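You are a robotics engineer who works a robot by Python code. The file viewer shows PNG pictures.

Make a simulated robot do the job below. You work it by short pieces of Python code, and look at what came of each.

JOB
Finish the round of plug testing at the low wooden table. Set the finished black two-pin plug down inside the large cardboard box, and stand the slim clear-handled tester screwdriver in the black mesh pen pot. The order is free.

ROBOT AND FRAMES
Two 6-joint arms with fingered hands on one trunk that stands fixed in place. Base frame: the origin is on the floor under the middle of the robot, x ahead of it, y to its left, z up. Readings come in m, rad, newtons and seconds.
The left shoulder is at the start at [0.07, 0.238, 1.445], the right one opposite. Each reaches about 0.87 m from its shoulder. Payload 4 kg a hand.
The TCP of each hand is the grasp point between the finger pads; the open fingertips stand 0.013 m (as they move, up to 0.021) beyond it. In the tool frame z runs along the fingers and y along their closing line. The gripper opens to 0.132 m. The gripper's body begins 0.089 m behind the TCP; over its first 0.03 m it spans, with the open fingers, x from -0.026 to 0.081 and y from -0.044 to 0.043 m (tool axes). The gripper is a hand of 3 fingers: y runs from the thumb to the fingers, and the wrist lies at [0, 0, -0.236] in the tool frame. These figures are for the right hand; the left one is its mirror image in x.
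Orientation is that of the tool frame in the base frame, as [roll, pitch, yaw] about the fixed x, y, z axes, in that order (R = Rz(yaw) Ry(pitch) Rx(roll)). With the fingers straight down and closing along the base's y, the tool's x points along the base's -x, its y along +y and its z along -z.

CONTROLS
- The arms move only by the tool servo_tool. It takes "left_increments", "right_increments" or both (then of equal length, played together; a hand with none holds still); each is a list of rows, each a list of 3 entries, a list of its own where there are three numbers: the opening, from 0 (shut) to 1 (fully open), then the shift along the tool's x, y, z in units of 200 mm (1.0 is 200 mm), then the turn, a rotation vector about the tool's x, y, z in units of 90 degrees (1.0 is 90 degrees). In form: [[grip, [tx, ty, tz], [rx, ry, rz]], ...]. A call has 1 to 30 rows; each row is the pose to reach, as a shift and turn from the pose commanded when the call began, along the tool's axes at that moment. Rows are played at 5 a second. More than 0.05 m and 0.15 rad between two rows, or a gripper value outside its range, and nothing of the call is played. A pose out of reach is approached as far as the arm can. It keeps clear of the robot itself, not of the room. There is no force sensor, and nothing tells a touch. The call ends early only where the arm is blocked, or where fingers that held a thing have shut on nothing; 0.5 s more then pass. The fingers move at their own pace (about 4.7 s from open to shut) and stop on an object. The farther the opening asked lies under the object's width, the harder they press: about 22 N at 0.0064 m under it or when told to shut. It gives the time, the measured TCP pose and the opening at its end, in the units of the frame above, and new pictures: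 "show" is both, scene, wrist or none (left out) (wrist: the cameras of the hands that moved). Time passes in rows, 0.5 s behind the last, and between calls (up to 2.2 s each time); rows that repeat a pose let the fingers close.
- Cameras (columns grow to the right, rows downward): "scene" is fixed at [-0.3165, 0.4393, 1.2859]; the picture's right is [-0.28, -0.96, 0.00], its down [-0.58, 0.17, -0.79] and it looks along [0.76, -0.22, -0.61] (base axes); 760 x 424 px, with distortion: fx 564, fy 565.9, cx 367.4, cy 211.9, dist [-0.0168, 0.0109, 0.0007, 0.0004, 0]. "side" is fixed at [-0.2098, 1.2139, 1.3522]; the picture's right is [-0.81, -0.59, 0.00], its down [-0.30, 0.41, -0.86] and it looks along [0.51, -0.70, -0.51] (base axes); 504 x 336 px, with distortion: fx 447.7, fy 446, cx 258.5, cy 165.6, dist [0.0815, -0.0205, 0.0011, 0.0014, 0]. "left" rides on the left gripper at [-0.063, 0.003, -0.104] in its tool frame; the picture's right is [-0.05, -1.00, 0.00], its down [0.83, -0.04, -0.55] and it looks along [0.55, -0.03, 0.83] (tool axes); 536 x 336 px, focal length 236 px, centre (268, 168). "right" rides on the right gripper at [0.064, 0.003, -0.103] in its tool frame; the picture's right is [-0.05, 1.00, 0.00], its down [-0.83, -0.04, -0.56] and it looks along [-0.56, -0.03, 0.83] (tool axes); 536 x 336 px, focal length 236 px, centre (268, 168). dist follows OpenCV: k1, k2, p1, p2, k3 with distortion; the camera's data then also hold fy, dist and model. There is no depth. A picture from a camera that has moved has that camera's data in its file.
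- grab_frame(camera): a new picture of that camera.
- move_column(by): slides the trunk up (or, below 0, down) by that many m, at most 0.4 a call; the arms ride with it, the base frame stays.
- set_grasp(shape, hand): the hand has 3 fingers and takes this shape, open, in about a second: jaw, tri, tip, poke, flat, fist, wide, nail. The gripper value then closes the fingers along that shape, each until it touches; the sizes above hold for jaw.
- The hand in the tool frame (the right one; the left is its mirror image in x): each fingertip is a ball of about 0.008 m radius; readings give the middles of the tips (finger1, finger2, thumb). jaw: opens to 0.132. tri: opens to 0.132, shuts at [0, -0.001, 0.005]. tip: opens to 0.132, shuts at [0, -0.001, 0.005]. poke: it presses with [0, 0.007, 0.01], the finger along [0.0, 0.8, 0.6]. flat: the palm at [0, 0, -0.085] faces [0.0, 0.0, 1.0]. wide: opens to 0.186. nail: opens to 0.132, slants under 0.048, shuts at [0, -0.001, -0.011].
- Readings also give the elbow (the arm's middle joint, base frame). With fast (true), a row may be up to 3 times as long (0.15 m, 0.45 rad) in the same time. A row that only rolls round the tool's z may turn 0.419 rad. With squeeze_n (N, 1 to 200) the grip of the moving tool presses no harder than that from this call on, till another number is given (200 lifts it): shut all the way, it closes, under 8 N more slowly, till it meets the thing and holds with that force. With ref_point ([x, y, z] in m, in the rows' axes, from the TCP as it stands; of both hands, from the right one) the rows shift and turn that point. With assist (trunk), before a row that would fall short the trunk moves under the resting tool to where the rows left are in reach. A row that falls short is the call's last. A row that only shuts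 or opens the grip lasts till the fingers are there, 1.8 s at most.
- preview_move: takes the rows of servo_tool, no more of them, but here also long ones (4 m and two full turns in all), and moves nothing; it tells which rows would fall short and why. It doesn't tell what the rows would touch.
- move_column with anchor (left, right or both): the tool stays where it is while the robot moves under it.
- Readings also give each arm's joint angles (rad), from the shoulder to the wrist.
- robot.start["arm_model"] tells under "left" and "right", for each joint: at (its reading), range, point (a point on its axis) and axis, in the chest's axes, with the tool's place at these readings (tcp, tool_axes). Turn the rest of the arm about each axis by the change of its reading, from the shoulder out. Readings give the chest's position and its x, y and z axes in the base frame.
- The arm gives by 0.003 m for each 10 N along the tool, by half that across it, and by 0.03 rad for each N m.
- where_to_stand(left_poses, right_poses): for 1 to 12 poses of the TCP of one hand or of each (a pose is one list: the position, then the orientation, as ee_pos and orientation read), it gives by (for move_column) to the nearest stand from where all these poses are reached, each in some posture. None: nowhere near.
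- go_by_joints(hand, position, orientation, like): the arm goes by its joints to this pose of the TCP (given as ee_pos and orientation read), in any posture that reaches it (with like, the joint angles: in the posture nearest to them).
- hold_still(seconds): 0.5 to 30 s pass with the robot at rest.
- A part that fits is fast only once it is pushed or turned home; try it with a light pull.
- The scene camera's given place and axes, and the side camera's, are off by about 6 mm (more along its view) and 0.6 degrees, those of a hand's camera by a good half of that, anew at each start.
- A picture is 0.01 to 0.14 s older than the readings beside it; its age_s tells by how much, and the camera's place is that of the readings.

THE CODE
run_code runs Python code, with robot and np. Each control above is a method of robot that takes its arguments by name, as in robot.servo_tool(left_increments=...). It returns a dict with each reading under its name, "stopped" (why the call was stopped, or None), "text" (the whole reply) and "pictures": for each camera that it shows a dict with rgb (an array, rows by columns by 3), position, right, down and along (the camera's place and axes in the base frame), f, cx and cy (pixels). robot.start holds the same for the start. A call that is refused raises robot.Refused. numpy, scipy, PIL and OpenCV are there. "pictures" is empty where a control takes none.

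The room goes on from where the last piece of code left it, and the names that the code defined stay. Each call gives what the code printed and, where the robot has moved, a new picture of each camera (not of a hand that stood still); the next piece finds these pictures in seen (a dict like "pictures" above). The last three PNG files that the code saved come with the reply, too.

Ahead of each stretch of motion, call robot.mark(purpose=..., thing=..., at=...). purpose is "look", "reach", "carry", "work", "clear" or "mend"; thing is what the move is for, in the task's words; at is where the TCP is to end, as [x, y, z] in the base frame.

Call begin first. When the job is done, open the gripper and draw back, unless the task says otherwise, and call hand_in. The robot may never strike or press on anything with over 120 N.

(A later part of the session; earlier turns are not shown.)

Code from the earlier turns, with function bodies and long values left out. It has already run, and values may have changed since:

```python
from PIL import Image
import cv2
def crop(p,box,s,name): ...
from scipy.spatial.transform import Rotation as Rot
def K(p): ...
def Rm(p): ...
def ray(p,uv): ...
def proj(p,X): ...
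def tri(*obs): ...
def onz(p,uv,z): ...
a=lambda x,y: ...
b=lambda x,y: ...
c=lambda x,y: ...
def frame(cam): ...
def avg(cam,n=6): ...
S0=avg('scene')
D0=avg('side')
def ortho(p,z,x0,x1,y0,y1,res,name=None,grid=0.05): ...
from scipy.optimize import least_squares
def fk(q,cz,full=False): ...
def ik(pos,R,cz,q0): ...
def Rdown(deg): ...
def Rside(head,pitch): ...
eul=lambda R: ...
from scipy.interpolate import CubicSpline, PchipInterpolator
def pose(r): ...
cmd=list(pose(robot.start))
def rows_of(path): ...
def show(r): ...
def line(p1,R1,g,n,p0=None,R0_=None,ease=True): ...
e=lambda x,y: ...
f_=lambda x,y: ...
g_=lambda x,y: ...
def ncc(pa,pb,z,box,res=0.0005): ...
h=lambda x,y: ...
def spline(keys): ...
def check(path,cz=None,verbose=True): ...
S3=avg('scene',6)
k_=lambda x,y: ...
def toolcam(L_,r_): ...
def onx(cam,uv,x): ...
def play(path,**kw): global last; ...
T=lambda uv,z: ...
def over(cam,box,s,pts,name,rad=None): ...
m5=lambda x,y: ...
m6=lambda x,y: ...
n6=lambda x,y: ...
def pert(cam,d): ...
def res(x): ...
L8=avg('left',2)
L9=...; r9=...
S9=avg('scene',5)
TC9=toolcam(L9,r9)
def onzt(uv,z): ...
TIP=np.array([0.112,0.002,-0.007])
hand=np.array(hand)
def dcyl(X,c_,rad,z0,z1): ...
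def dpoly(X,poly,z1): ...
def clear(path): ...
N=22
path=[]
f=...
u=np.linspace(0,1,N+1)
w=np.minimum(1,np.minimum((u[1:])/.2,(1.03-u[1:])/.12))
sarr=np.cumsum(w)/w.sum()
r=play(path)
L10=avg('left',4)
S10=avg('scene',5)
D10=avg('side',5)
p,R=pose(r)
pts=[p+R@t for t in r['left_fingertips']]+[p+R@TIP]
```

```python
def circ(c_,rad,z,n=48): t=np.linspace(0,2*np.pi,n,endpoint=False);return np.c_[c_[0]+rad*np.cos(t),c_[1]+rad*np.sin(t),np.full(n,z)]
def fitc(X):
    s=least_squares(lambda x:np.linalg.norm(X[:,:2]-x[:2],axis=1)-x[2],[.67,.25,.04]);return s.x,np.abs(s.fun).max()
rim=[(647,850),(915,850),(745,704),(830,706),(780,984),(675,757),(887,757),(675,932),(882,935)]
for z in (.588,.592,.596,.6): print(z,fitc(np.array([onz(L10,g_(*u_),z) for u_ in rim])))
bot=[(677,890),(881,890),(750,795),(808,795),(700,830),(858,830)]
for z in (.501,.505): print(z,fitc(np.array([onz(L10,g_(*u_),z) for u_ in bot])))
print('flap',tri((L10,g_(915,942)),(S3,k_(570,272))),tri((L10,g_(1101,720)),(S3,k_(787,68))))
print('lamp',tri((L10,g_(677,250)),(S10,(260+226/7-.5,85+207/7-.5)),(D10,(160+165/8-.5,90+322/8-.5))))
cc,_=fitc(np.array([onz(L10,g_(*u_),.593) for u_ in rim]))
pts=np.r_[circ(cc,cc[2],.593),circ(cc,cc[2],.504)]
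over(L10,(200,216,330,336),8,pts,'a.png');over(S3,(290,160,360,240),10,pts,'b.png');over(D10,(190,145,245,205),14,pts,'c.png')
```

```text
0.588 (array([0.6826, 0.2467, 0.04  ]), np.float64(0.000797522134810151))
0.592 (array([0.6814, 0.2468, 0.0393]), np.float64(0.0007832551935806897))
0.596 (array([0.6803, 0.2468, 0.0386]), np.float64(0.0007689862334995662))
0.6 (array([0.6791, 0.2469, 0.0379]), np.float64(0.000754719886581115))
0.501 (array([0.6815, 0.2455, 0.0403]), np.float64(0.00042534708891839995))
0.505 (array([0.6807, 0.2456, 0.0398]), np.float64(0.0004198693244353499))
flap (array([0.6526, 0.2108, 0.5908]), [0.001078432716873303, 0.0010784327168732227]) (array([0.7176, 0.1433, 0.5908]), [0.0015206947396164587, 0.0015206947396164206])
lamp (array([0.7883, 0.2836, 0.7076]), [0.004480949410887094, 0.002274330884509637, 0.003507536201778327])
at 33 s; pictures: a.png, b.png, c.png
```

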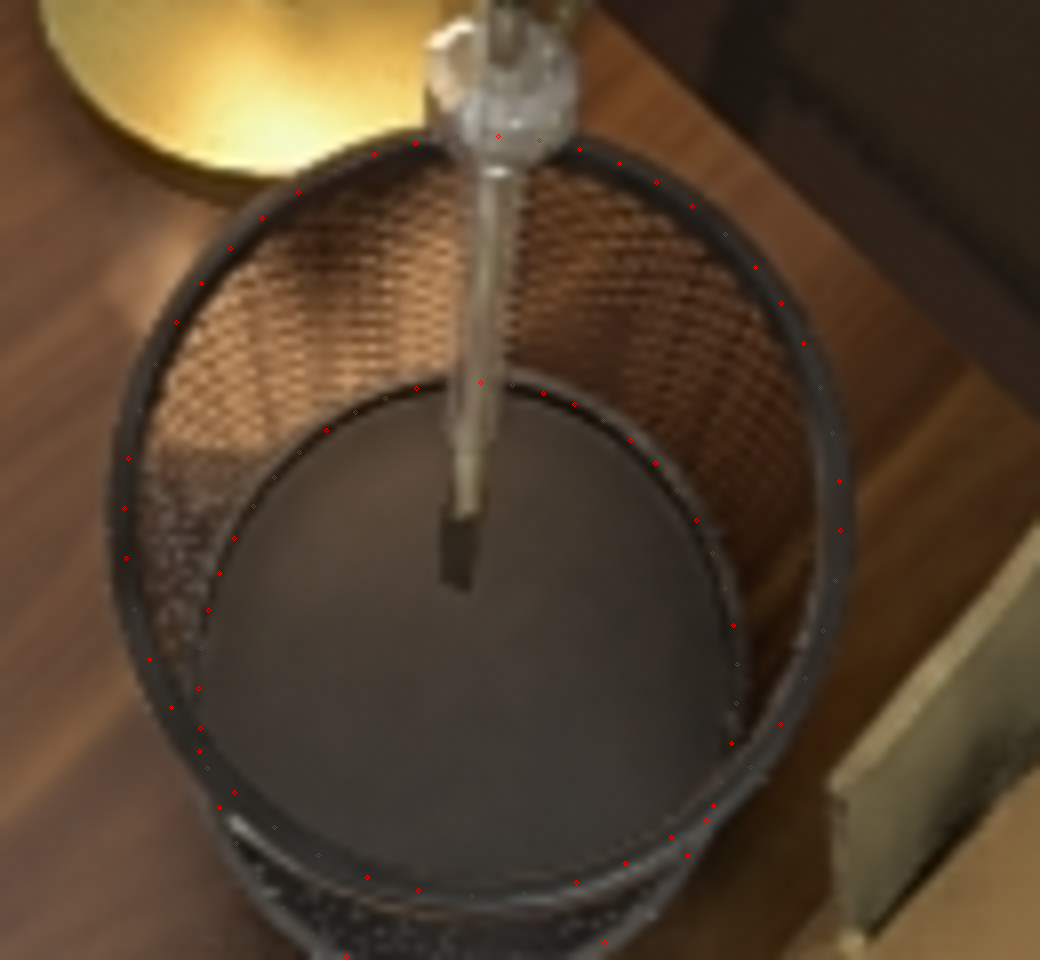

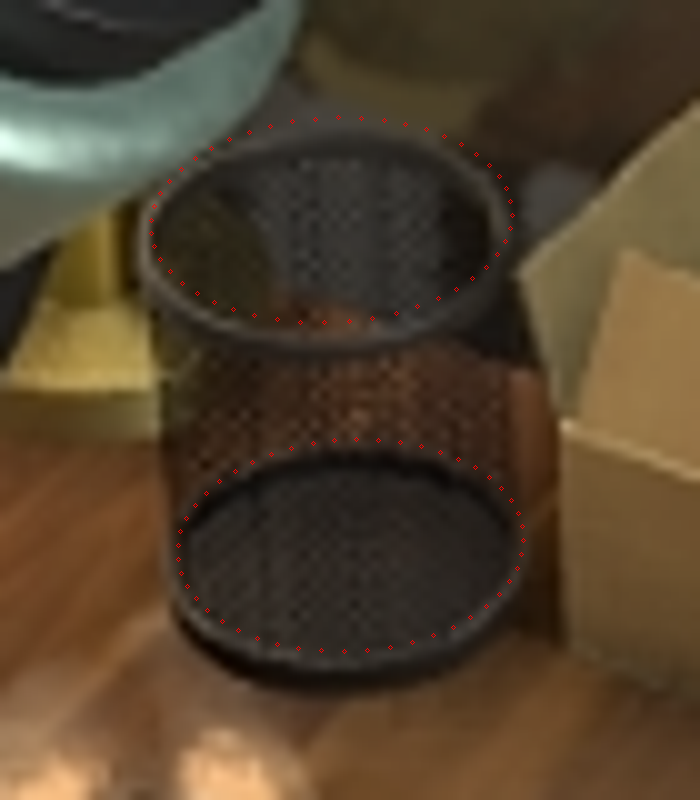

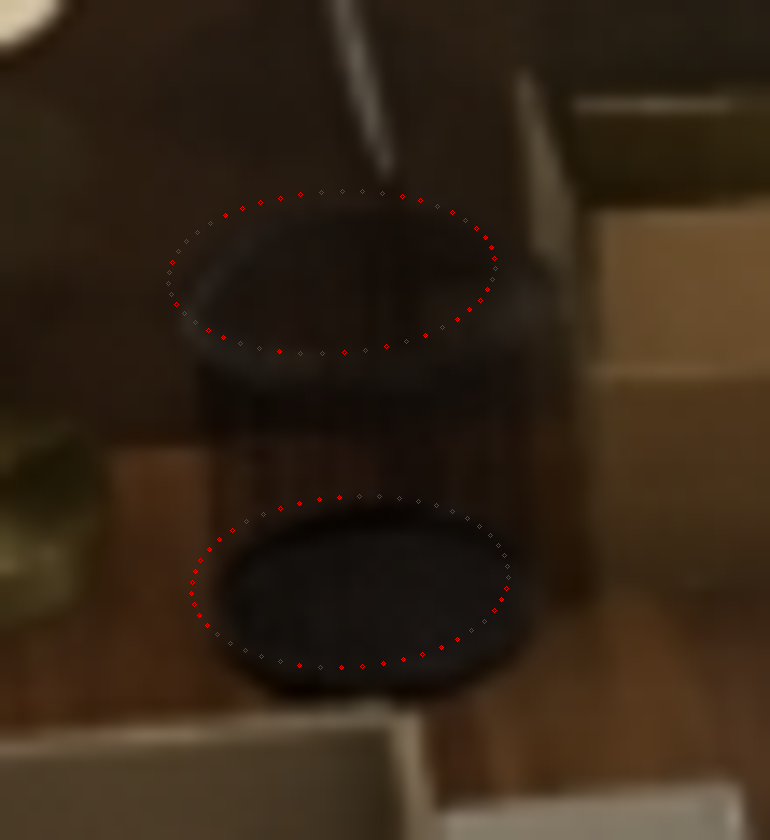

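```python
RS=Rside(0,16)
robot.mark(purpose='carry',thing='tester screwdriver',at=[0.714,0.2445,0.617])
path=[(np.array(q_),RS,0) for q_ in [(.703,.2465,.714),(.708,.2455,.694),(.712,.245,.671),(.714,.2445,.65),(.714,.2445,.634),(.714,.2445,.623),(.714,.2445,.617)]]
check(path)
r=play(path);r11=r
L11=avg('left',4);S11=avg('scene',5);D11=avg('side',6)
p,R=pose(r)
over(L11,(0,0,536,336),3,np.r_[circ(cc,cc[2],.593),circ(cc,cc[2],.504)],'a.png')
def bright(cam): d=dict(cam);d['rgb']=(255*(cam['rgb']/255.)**0.55).astype(np.uint8);return d
crop(bright(S11),(280,140,380,240),9,'b.png');crop(bright(D11),(185,125,265,205),12,'c.png')
```

```text
[0.703 0.246 0.714] [ 0.19  0.02  1.56  0.02 -0.46  1.57] 0.0 step 0.011 0.0
[0.708 0.246 0.694] [ 0.2   0.02  1.48  0.02 -0.39  1.57] 0.0 step 0.021 0.0
[0.712 0.245 0.671] [ 0.22  0.02  1.39  0.02 -0.32  1.56] 0.0 step 0.023 0.0
[0.714 0.244 0.65 ] [ 0.23  0.01  1.3   0.03 -0.25  1.56] 0.0 step 0.021 0.0
[0.714 0.244 0.634] [ 0.24  0.01  1.24  0.03 -0.19  1.55] 0.0 step 0.016 0.0
[0.714 0.244 0.623] [ 0.25  0.01  1.2   0.04 -0.15  1.54] 0.0 step 0.011 0.0
[0.714 0.244 0.617] [ 0.25  0.01  1.17  0.05 -0.13  1.54] 0.0 step 0.006 0.0
stopped None
t 34.9
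left_ee_pos [0.7148, 0.2443, 0.6168]
left_orientation [3.138, 1.297, 3.138]
left_grip_width 0.0098
left_fingertips [[-0.0116, 0.0125, -0.011], [0.0109, 0.0119, -0.0109], [0.0002, -0.0154, -0.012]]
left_joint angles [0.25, 0.012, 0.0, 1.18, 0.031, -0.133, 1.548]
right_ee_pos [0.3216, -0.1737, 0.3875]
chest position [0.0021, 0.0011, 1.06]
at 35 s; pictures: scene, left, side, a.png, b.png, c.png
```

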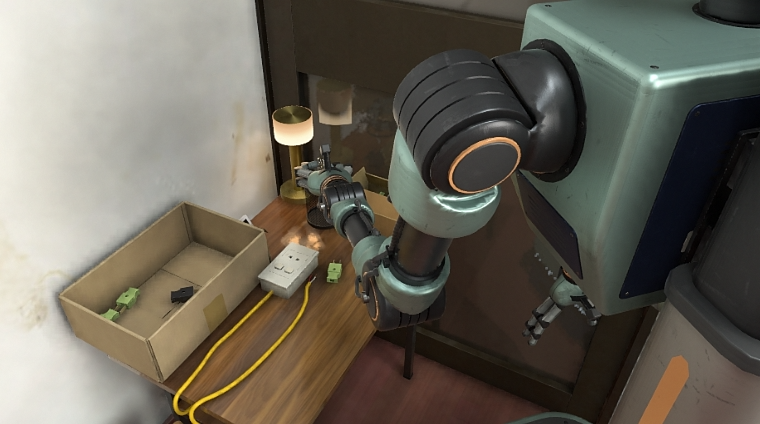

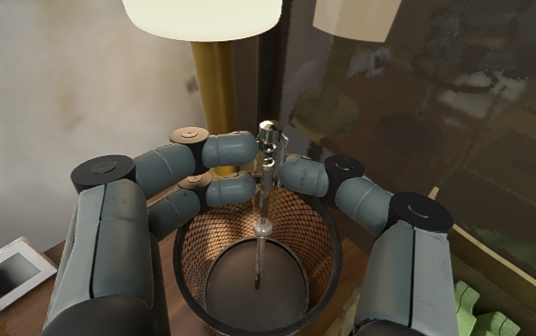

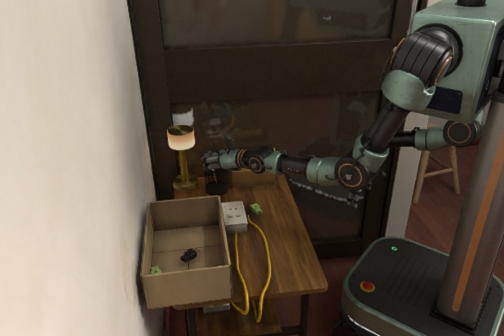

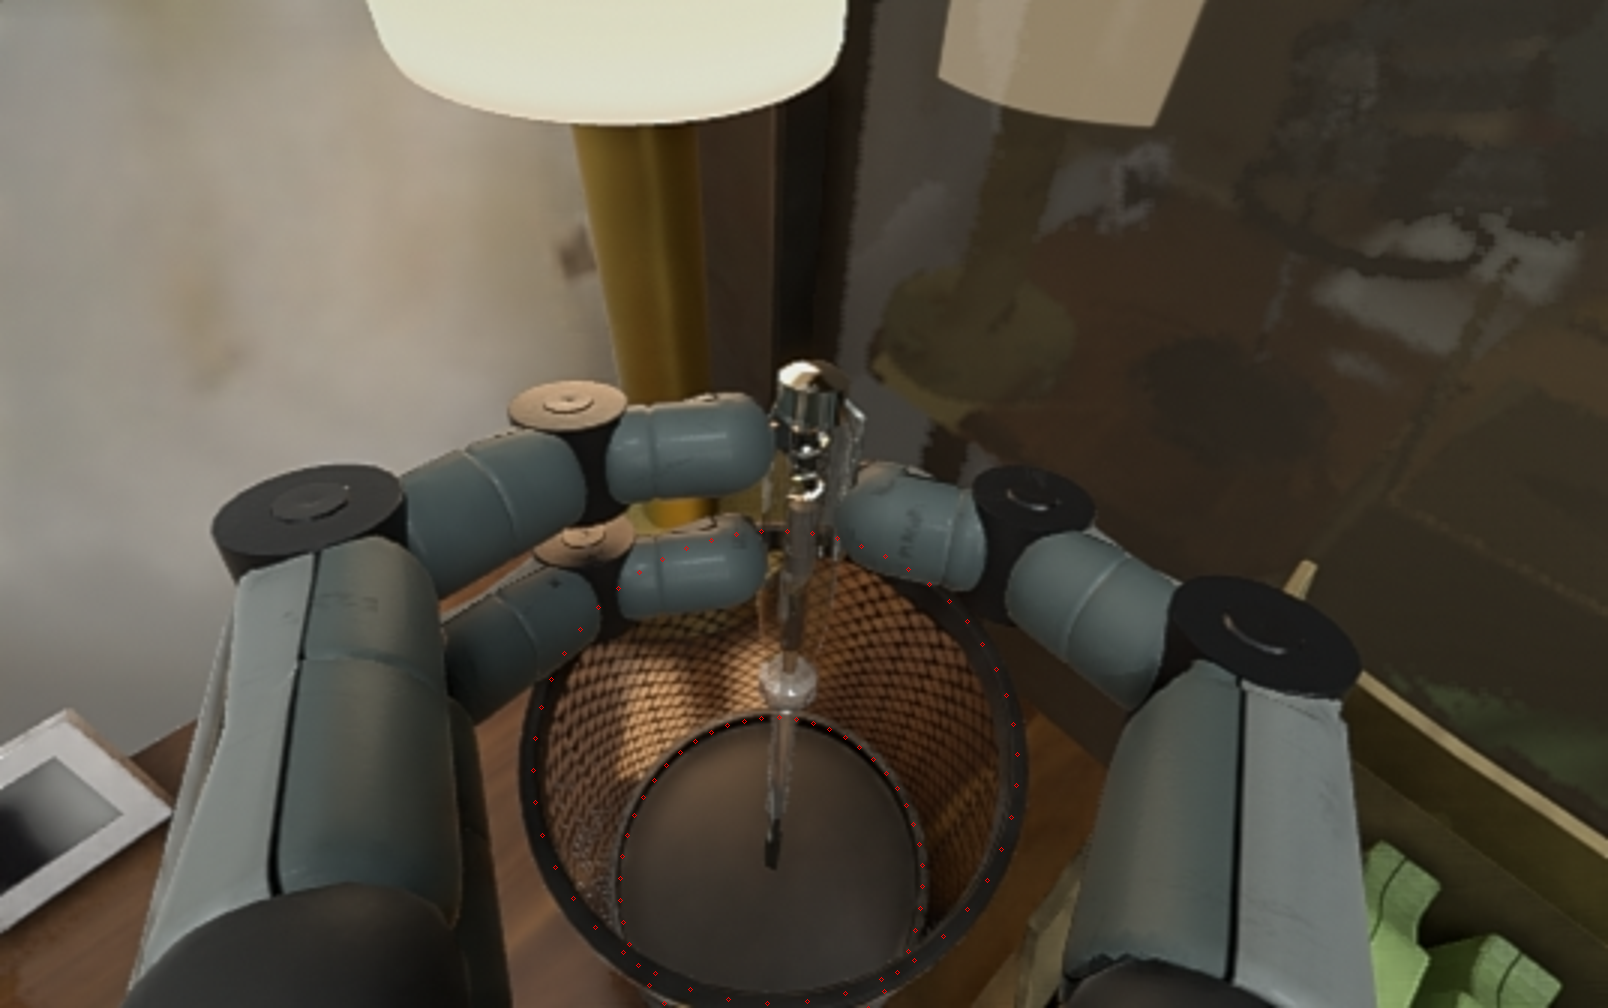

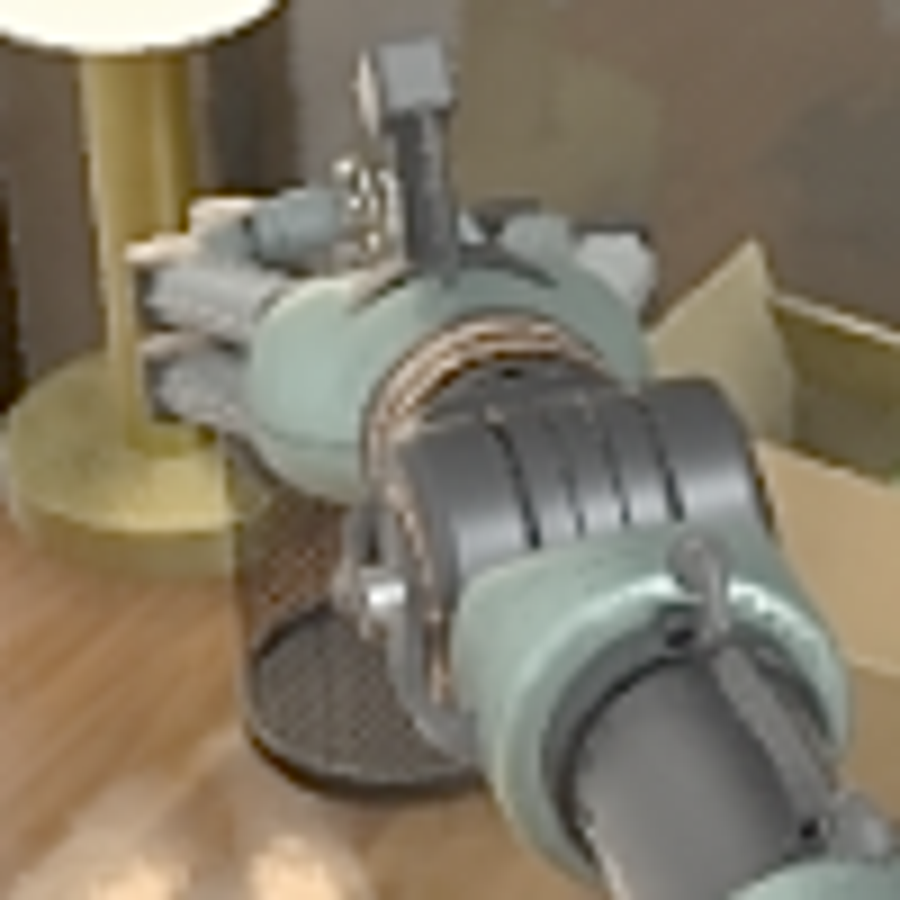

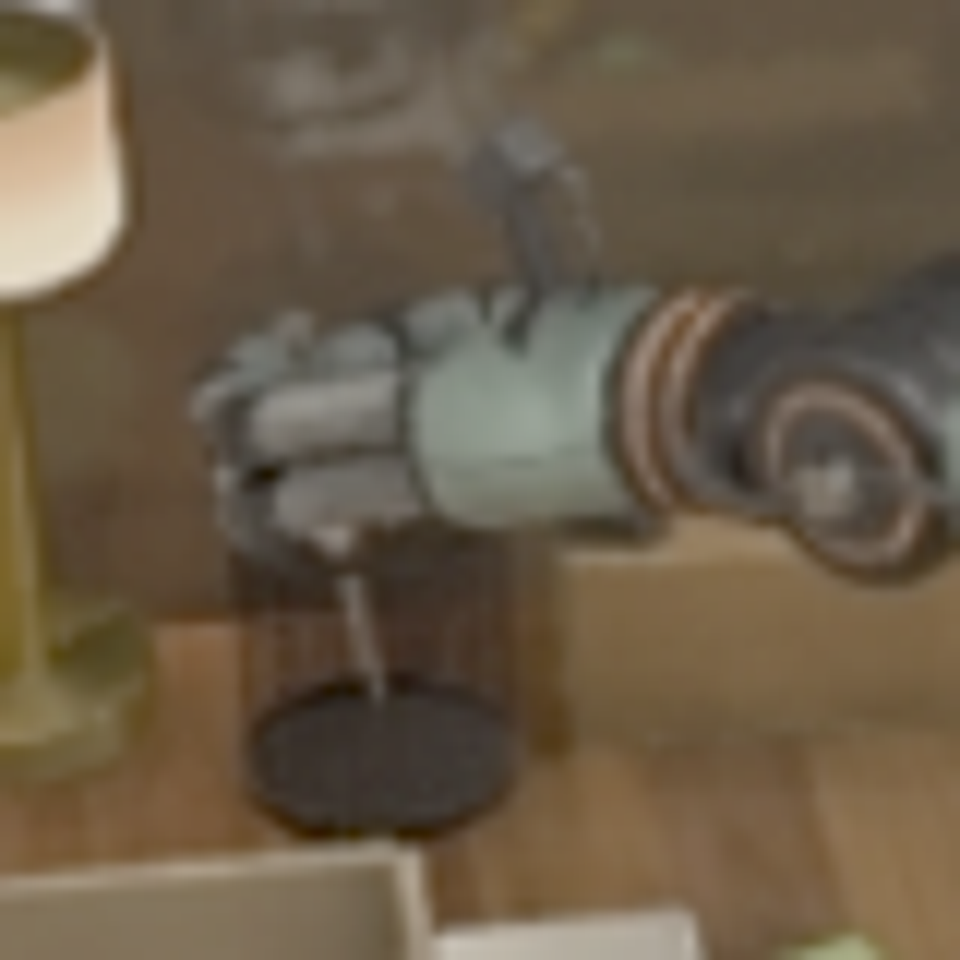

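```python
robot.mark(purpose='clear',thing='tester screwdriver',at=[0.714,0.2445,0.6145])
q_=np.array([.714,.2445,.6145])
r=play([(q_,RS,0),(q_,RS,0.034/0.132)])
L12=avg('left',3);D12=avg('side',6)
crop(L12,(130,90,400,336),4,'a.png');crop(bright(D12),(185,125,265,205),12,'c.png')
```

```text
stopped None
t 36.4
left_ee_pos [0.7139, 0.245, 0.6154]
left_orientation [3.136, 1.294, 3.135]
left_grip_width 0.031
left_fingertips [[-0.012, 0.0246, -0.0114], [0.0127, 0.0253, -0.0109], [-0.0003, -0.0262, -0.0123]]
left_joint angles [0.25, 0.014, 0.0, 1.175, 0.037, -0.127, 1.545]
right_ee_pos [0.3217, -0.1738, 0.3875]
chest position [0.002, 0.0011, 1.06]
at 36 s; pictures: scene, left, side, a.png, c.png
```

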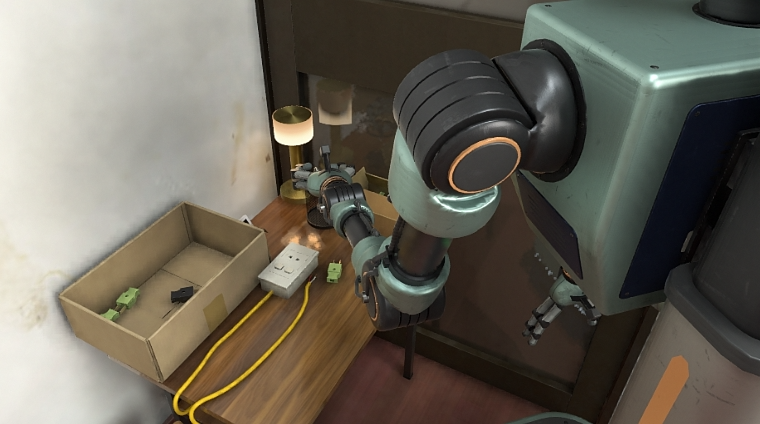

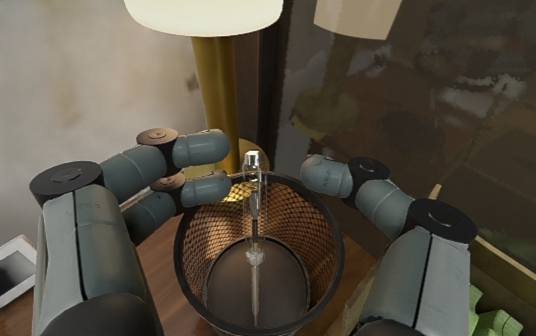

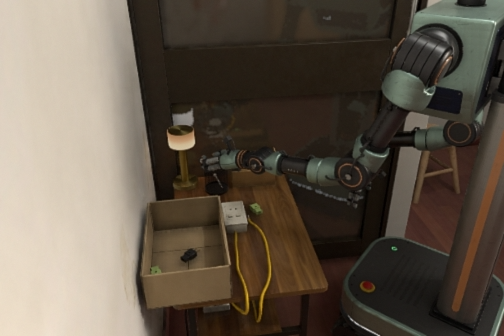

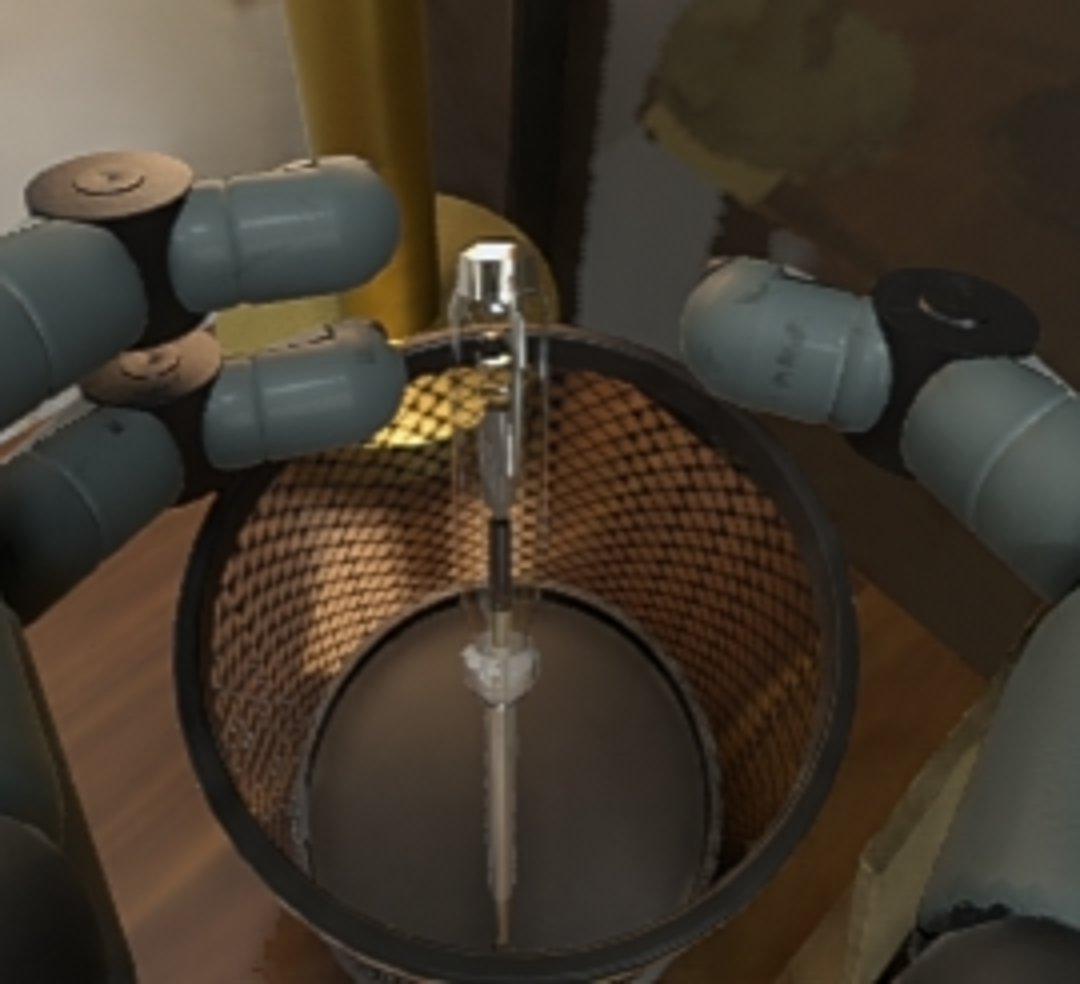

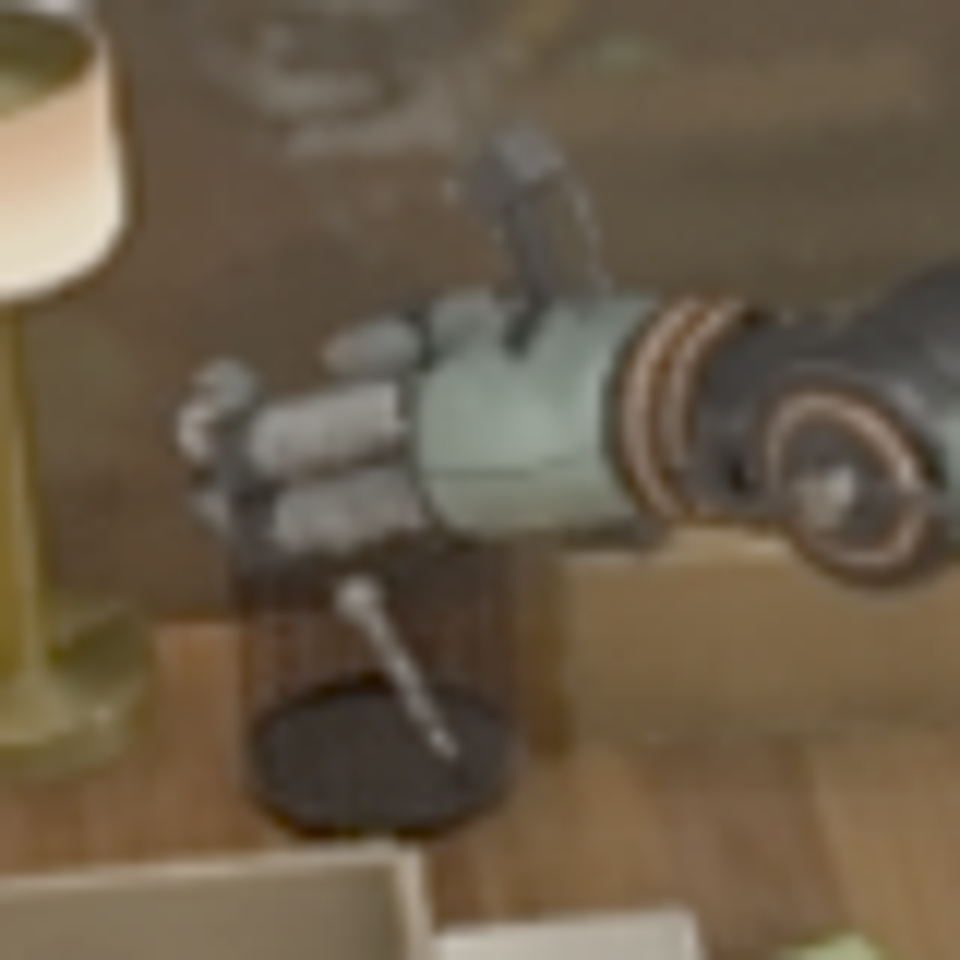

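```python
robot.mark(purpose='clear',thing='tester screwdriver',at=[0.61,0.2445,0.74])
path=spline([(1,[.712,.2445,.623],RS,.4),(3,[.697,.2445,.662],RS,.6),(6,[.645,.2445,.718],RS,1),(9,[.61,.2445,.74],RS,1)])
r=play(path)
L13=avg('left',3);S13=avg('scene',6);D13=avg('side',6)
crop(L13,(130,130,400,336),4,'a.png')
A=np.hstack([np.array(Image.fromarray(bright(x)['rgb']).crop((135,115,335,325)).resize((800,840),Image.BICUBIC)) for x in (D0,D13)]);Image.fromarray(A).save('b.png')
A=np.vstack([np.array(Image.fromarray(x['rgb']).crop((50,160,450,400)).resize((1200,720),Image.BICUBIC)) for x in (S0,S13)]);Image.fromarray(A).save('c.png')
```

```text
stopped None
t 38.6
left_ee_pos [0.6088, 0.2447, 0.7402]
left_orientation [3.132, 1.296, 3.132]
left_grip_width 0.1317
left_fingertips [[-0.0122, 0.0734, 0.0052], [0.0119, 0.0742, 0.0048], [-0.0001, -0.0755, 0.0054]]
left_joint angles [-0.093, 0.03, 0.0, 1.974, 0.005, -0.586, 1.593]
right_ee_pos [0.3216, -0.1738, 0.3876]
chest position [0.0007, 0.0005, 1.0599]
at 39 s; pictures: scene, left, side, a.png, b.png, c.png
```

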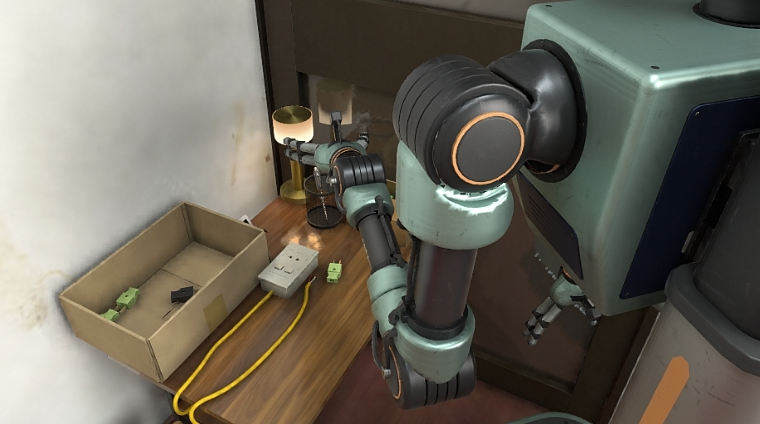

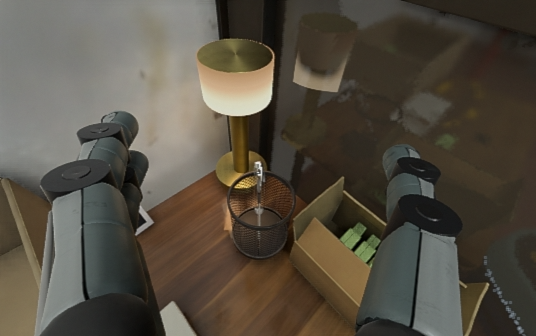

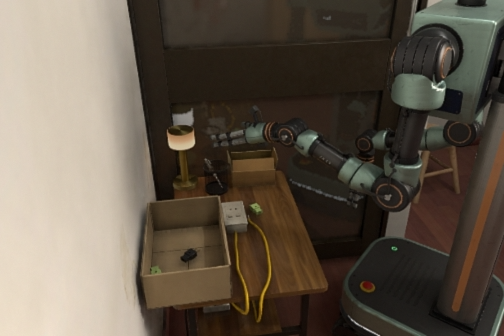

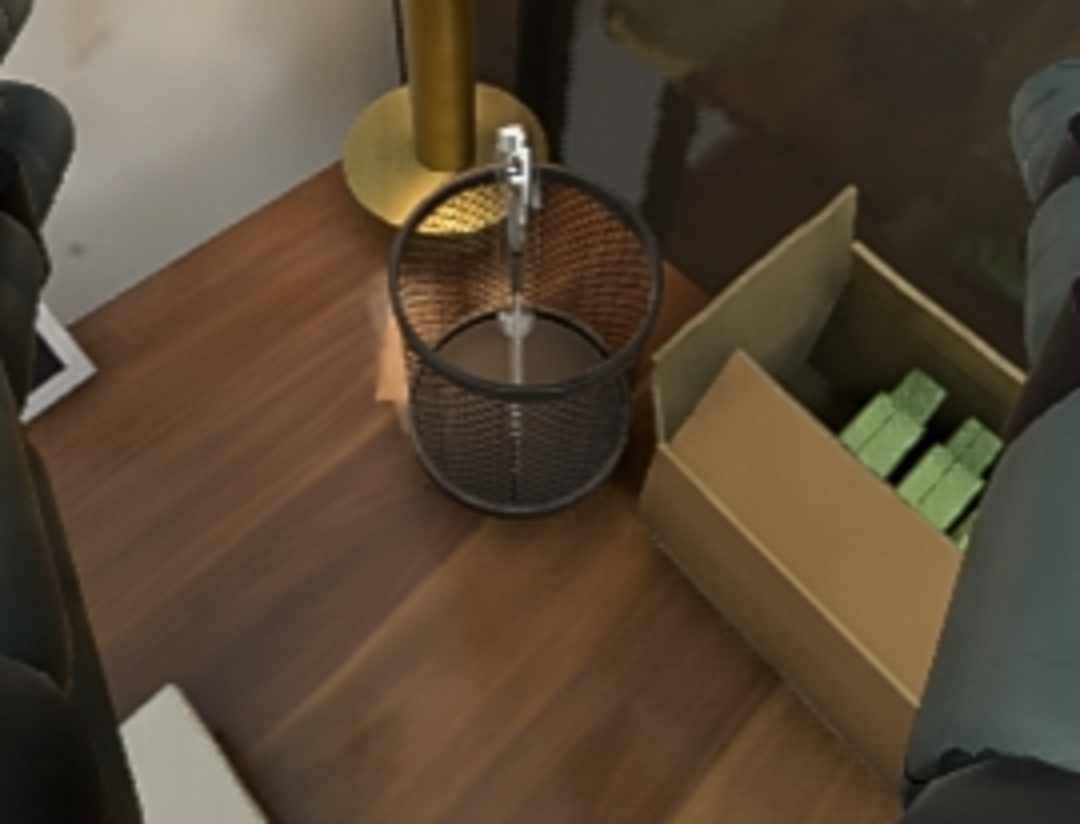

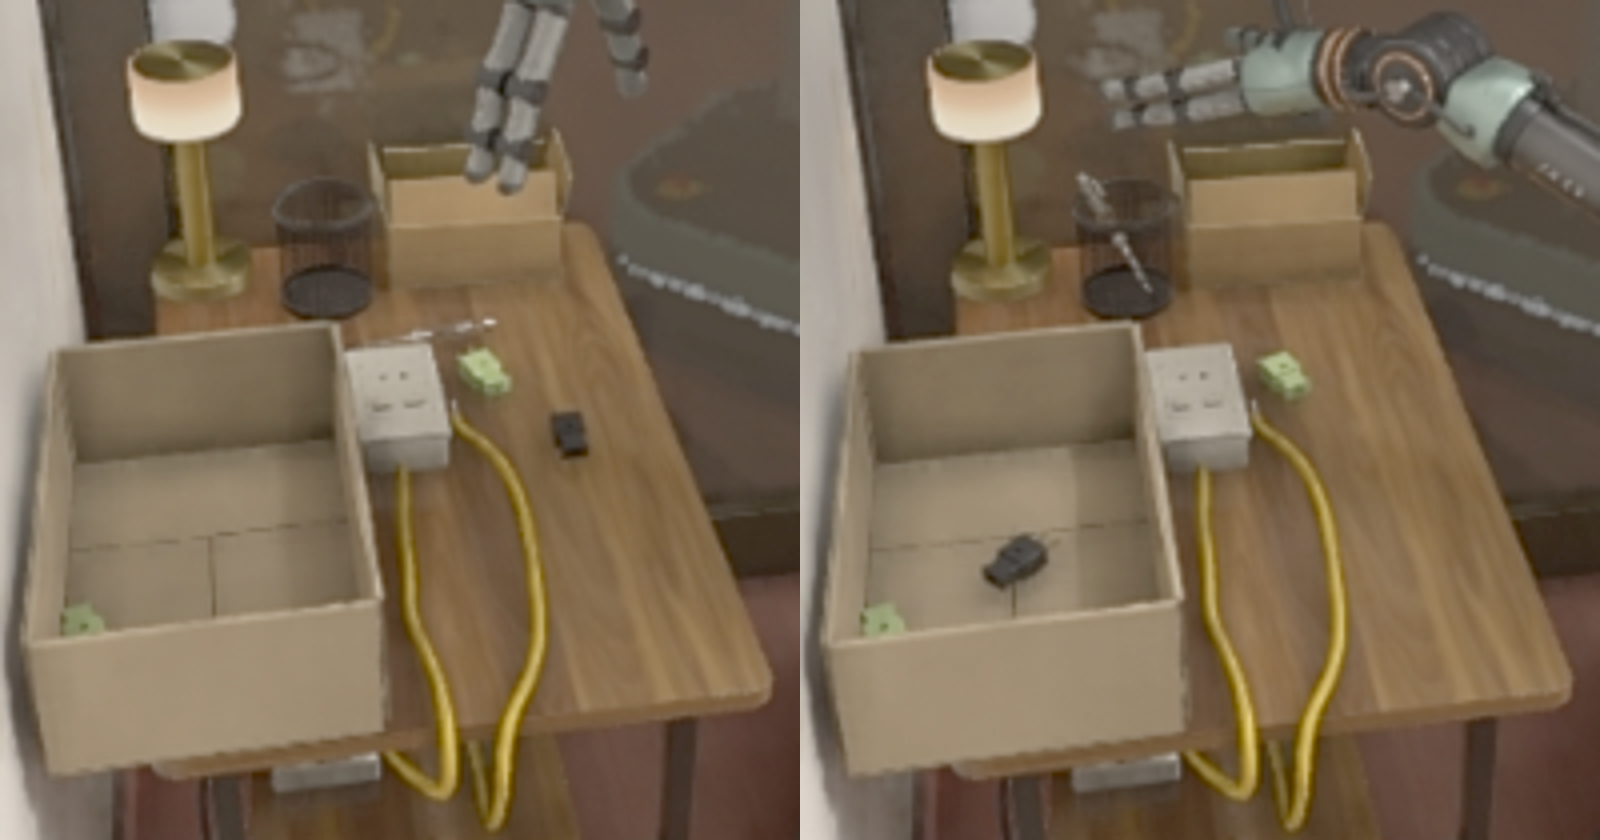

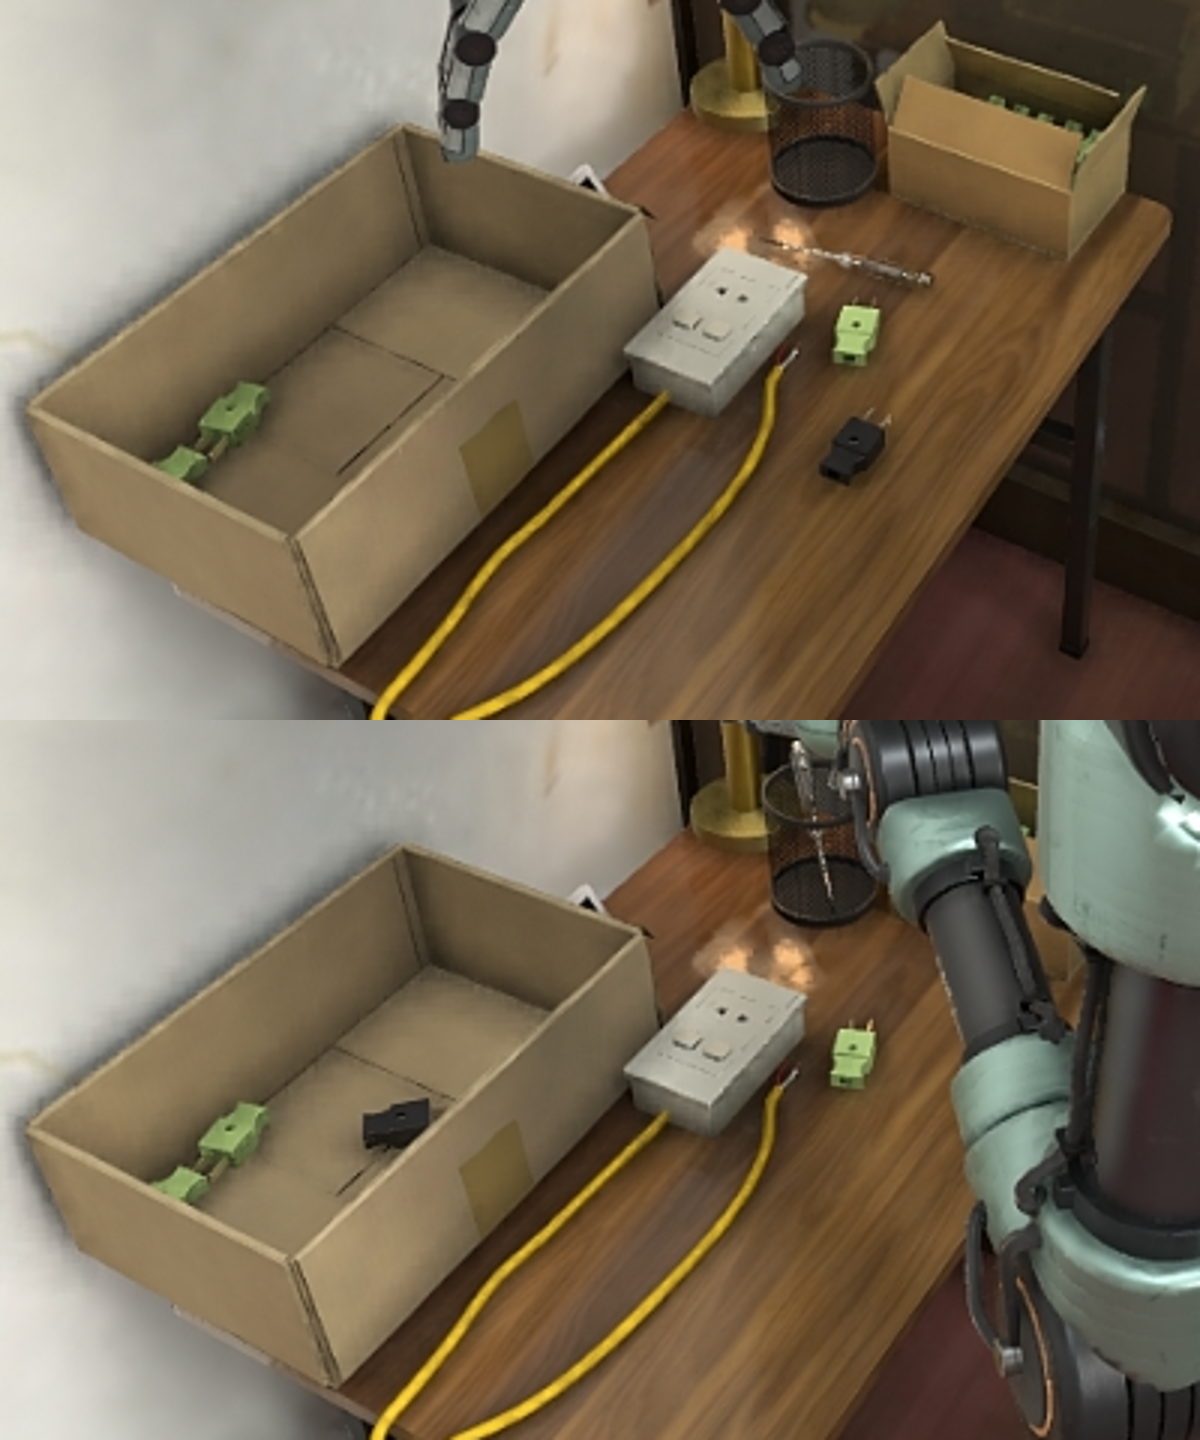

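Request:
hand_in()

```text
Handed in.
```

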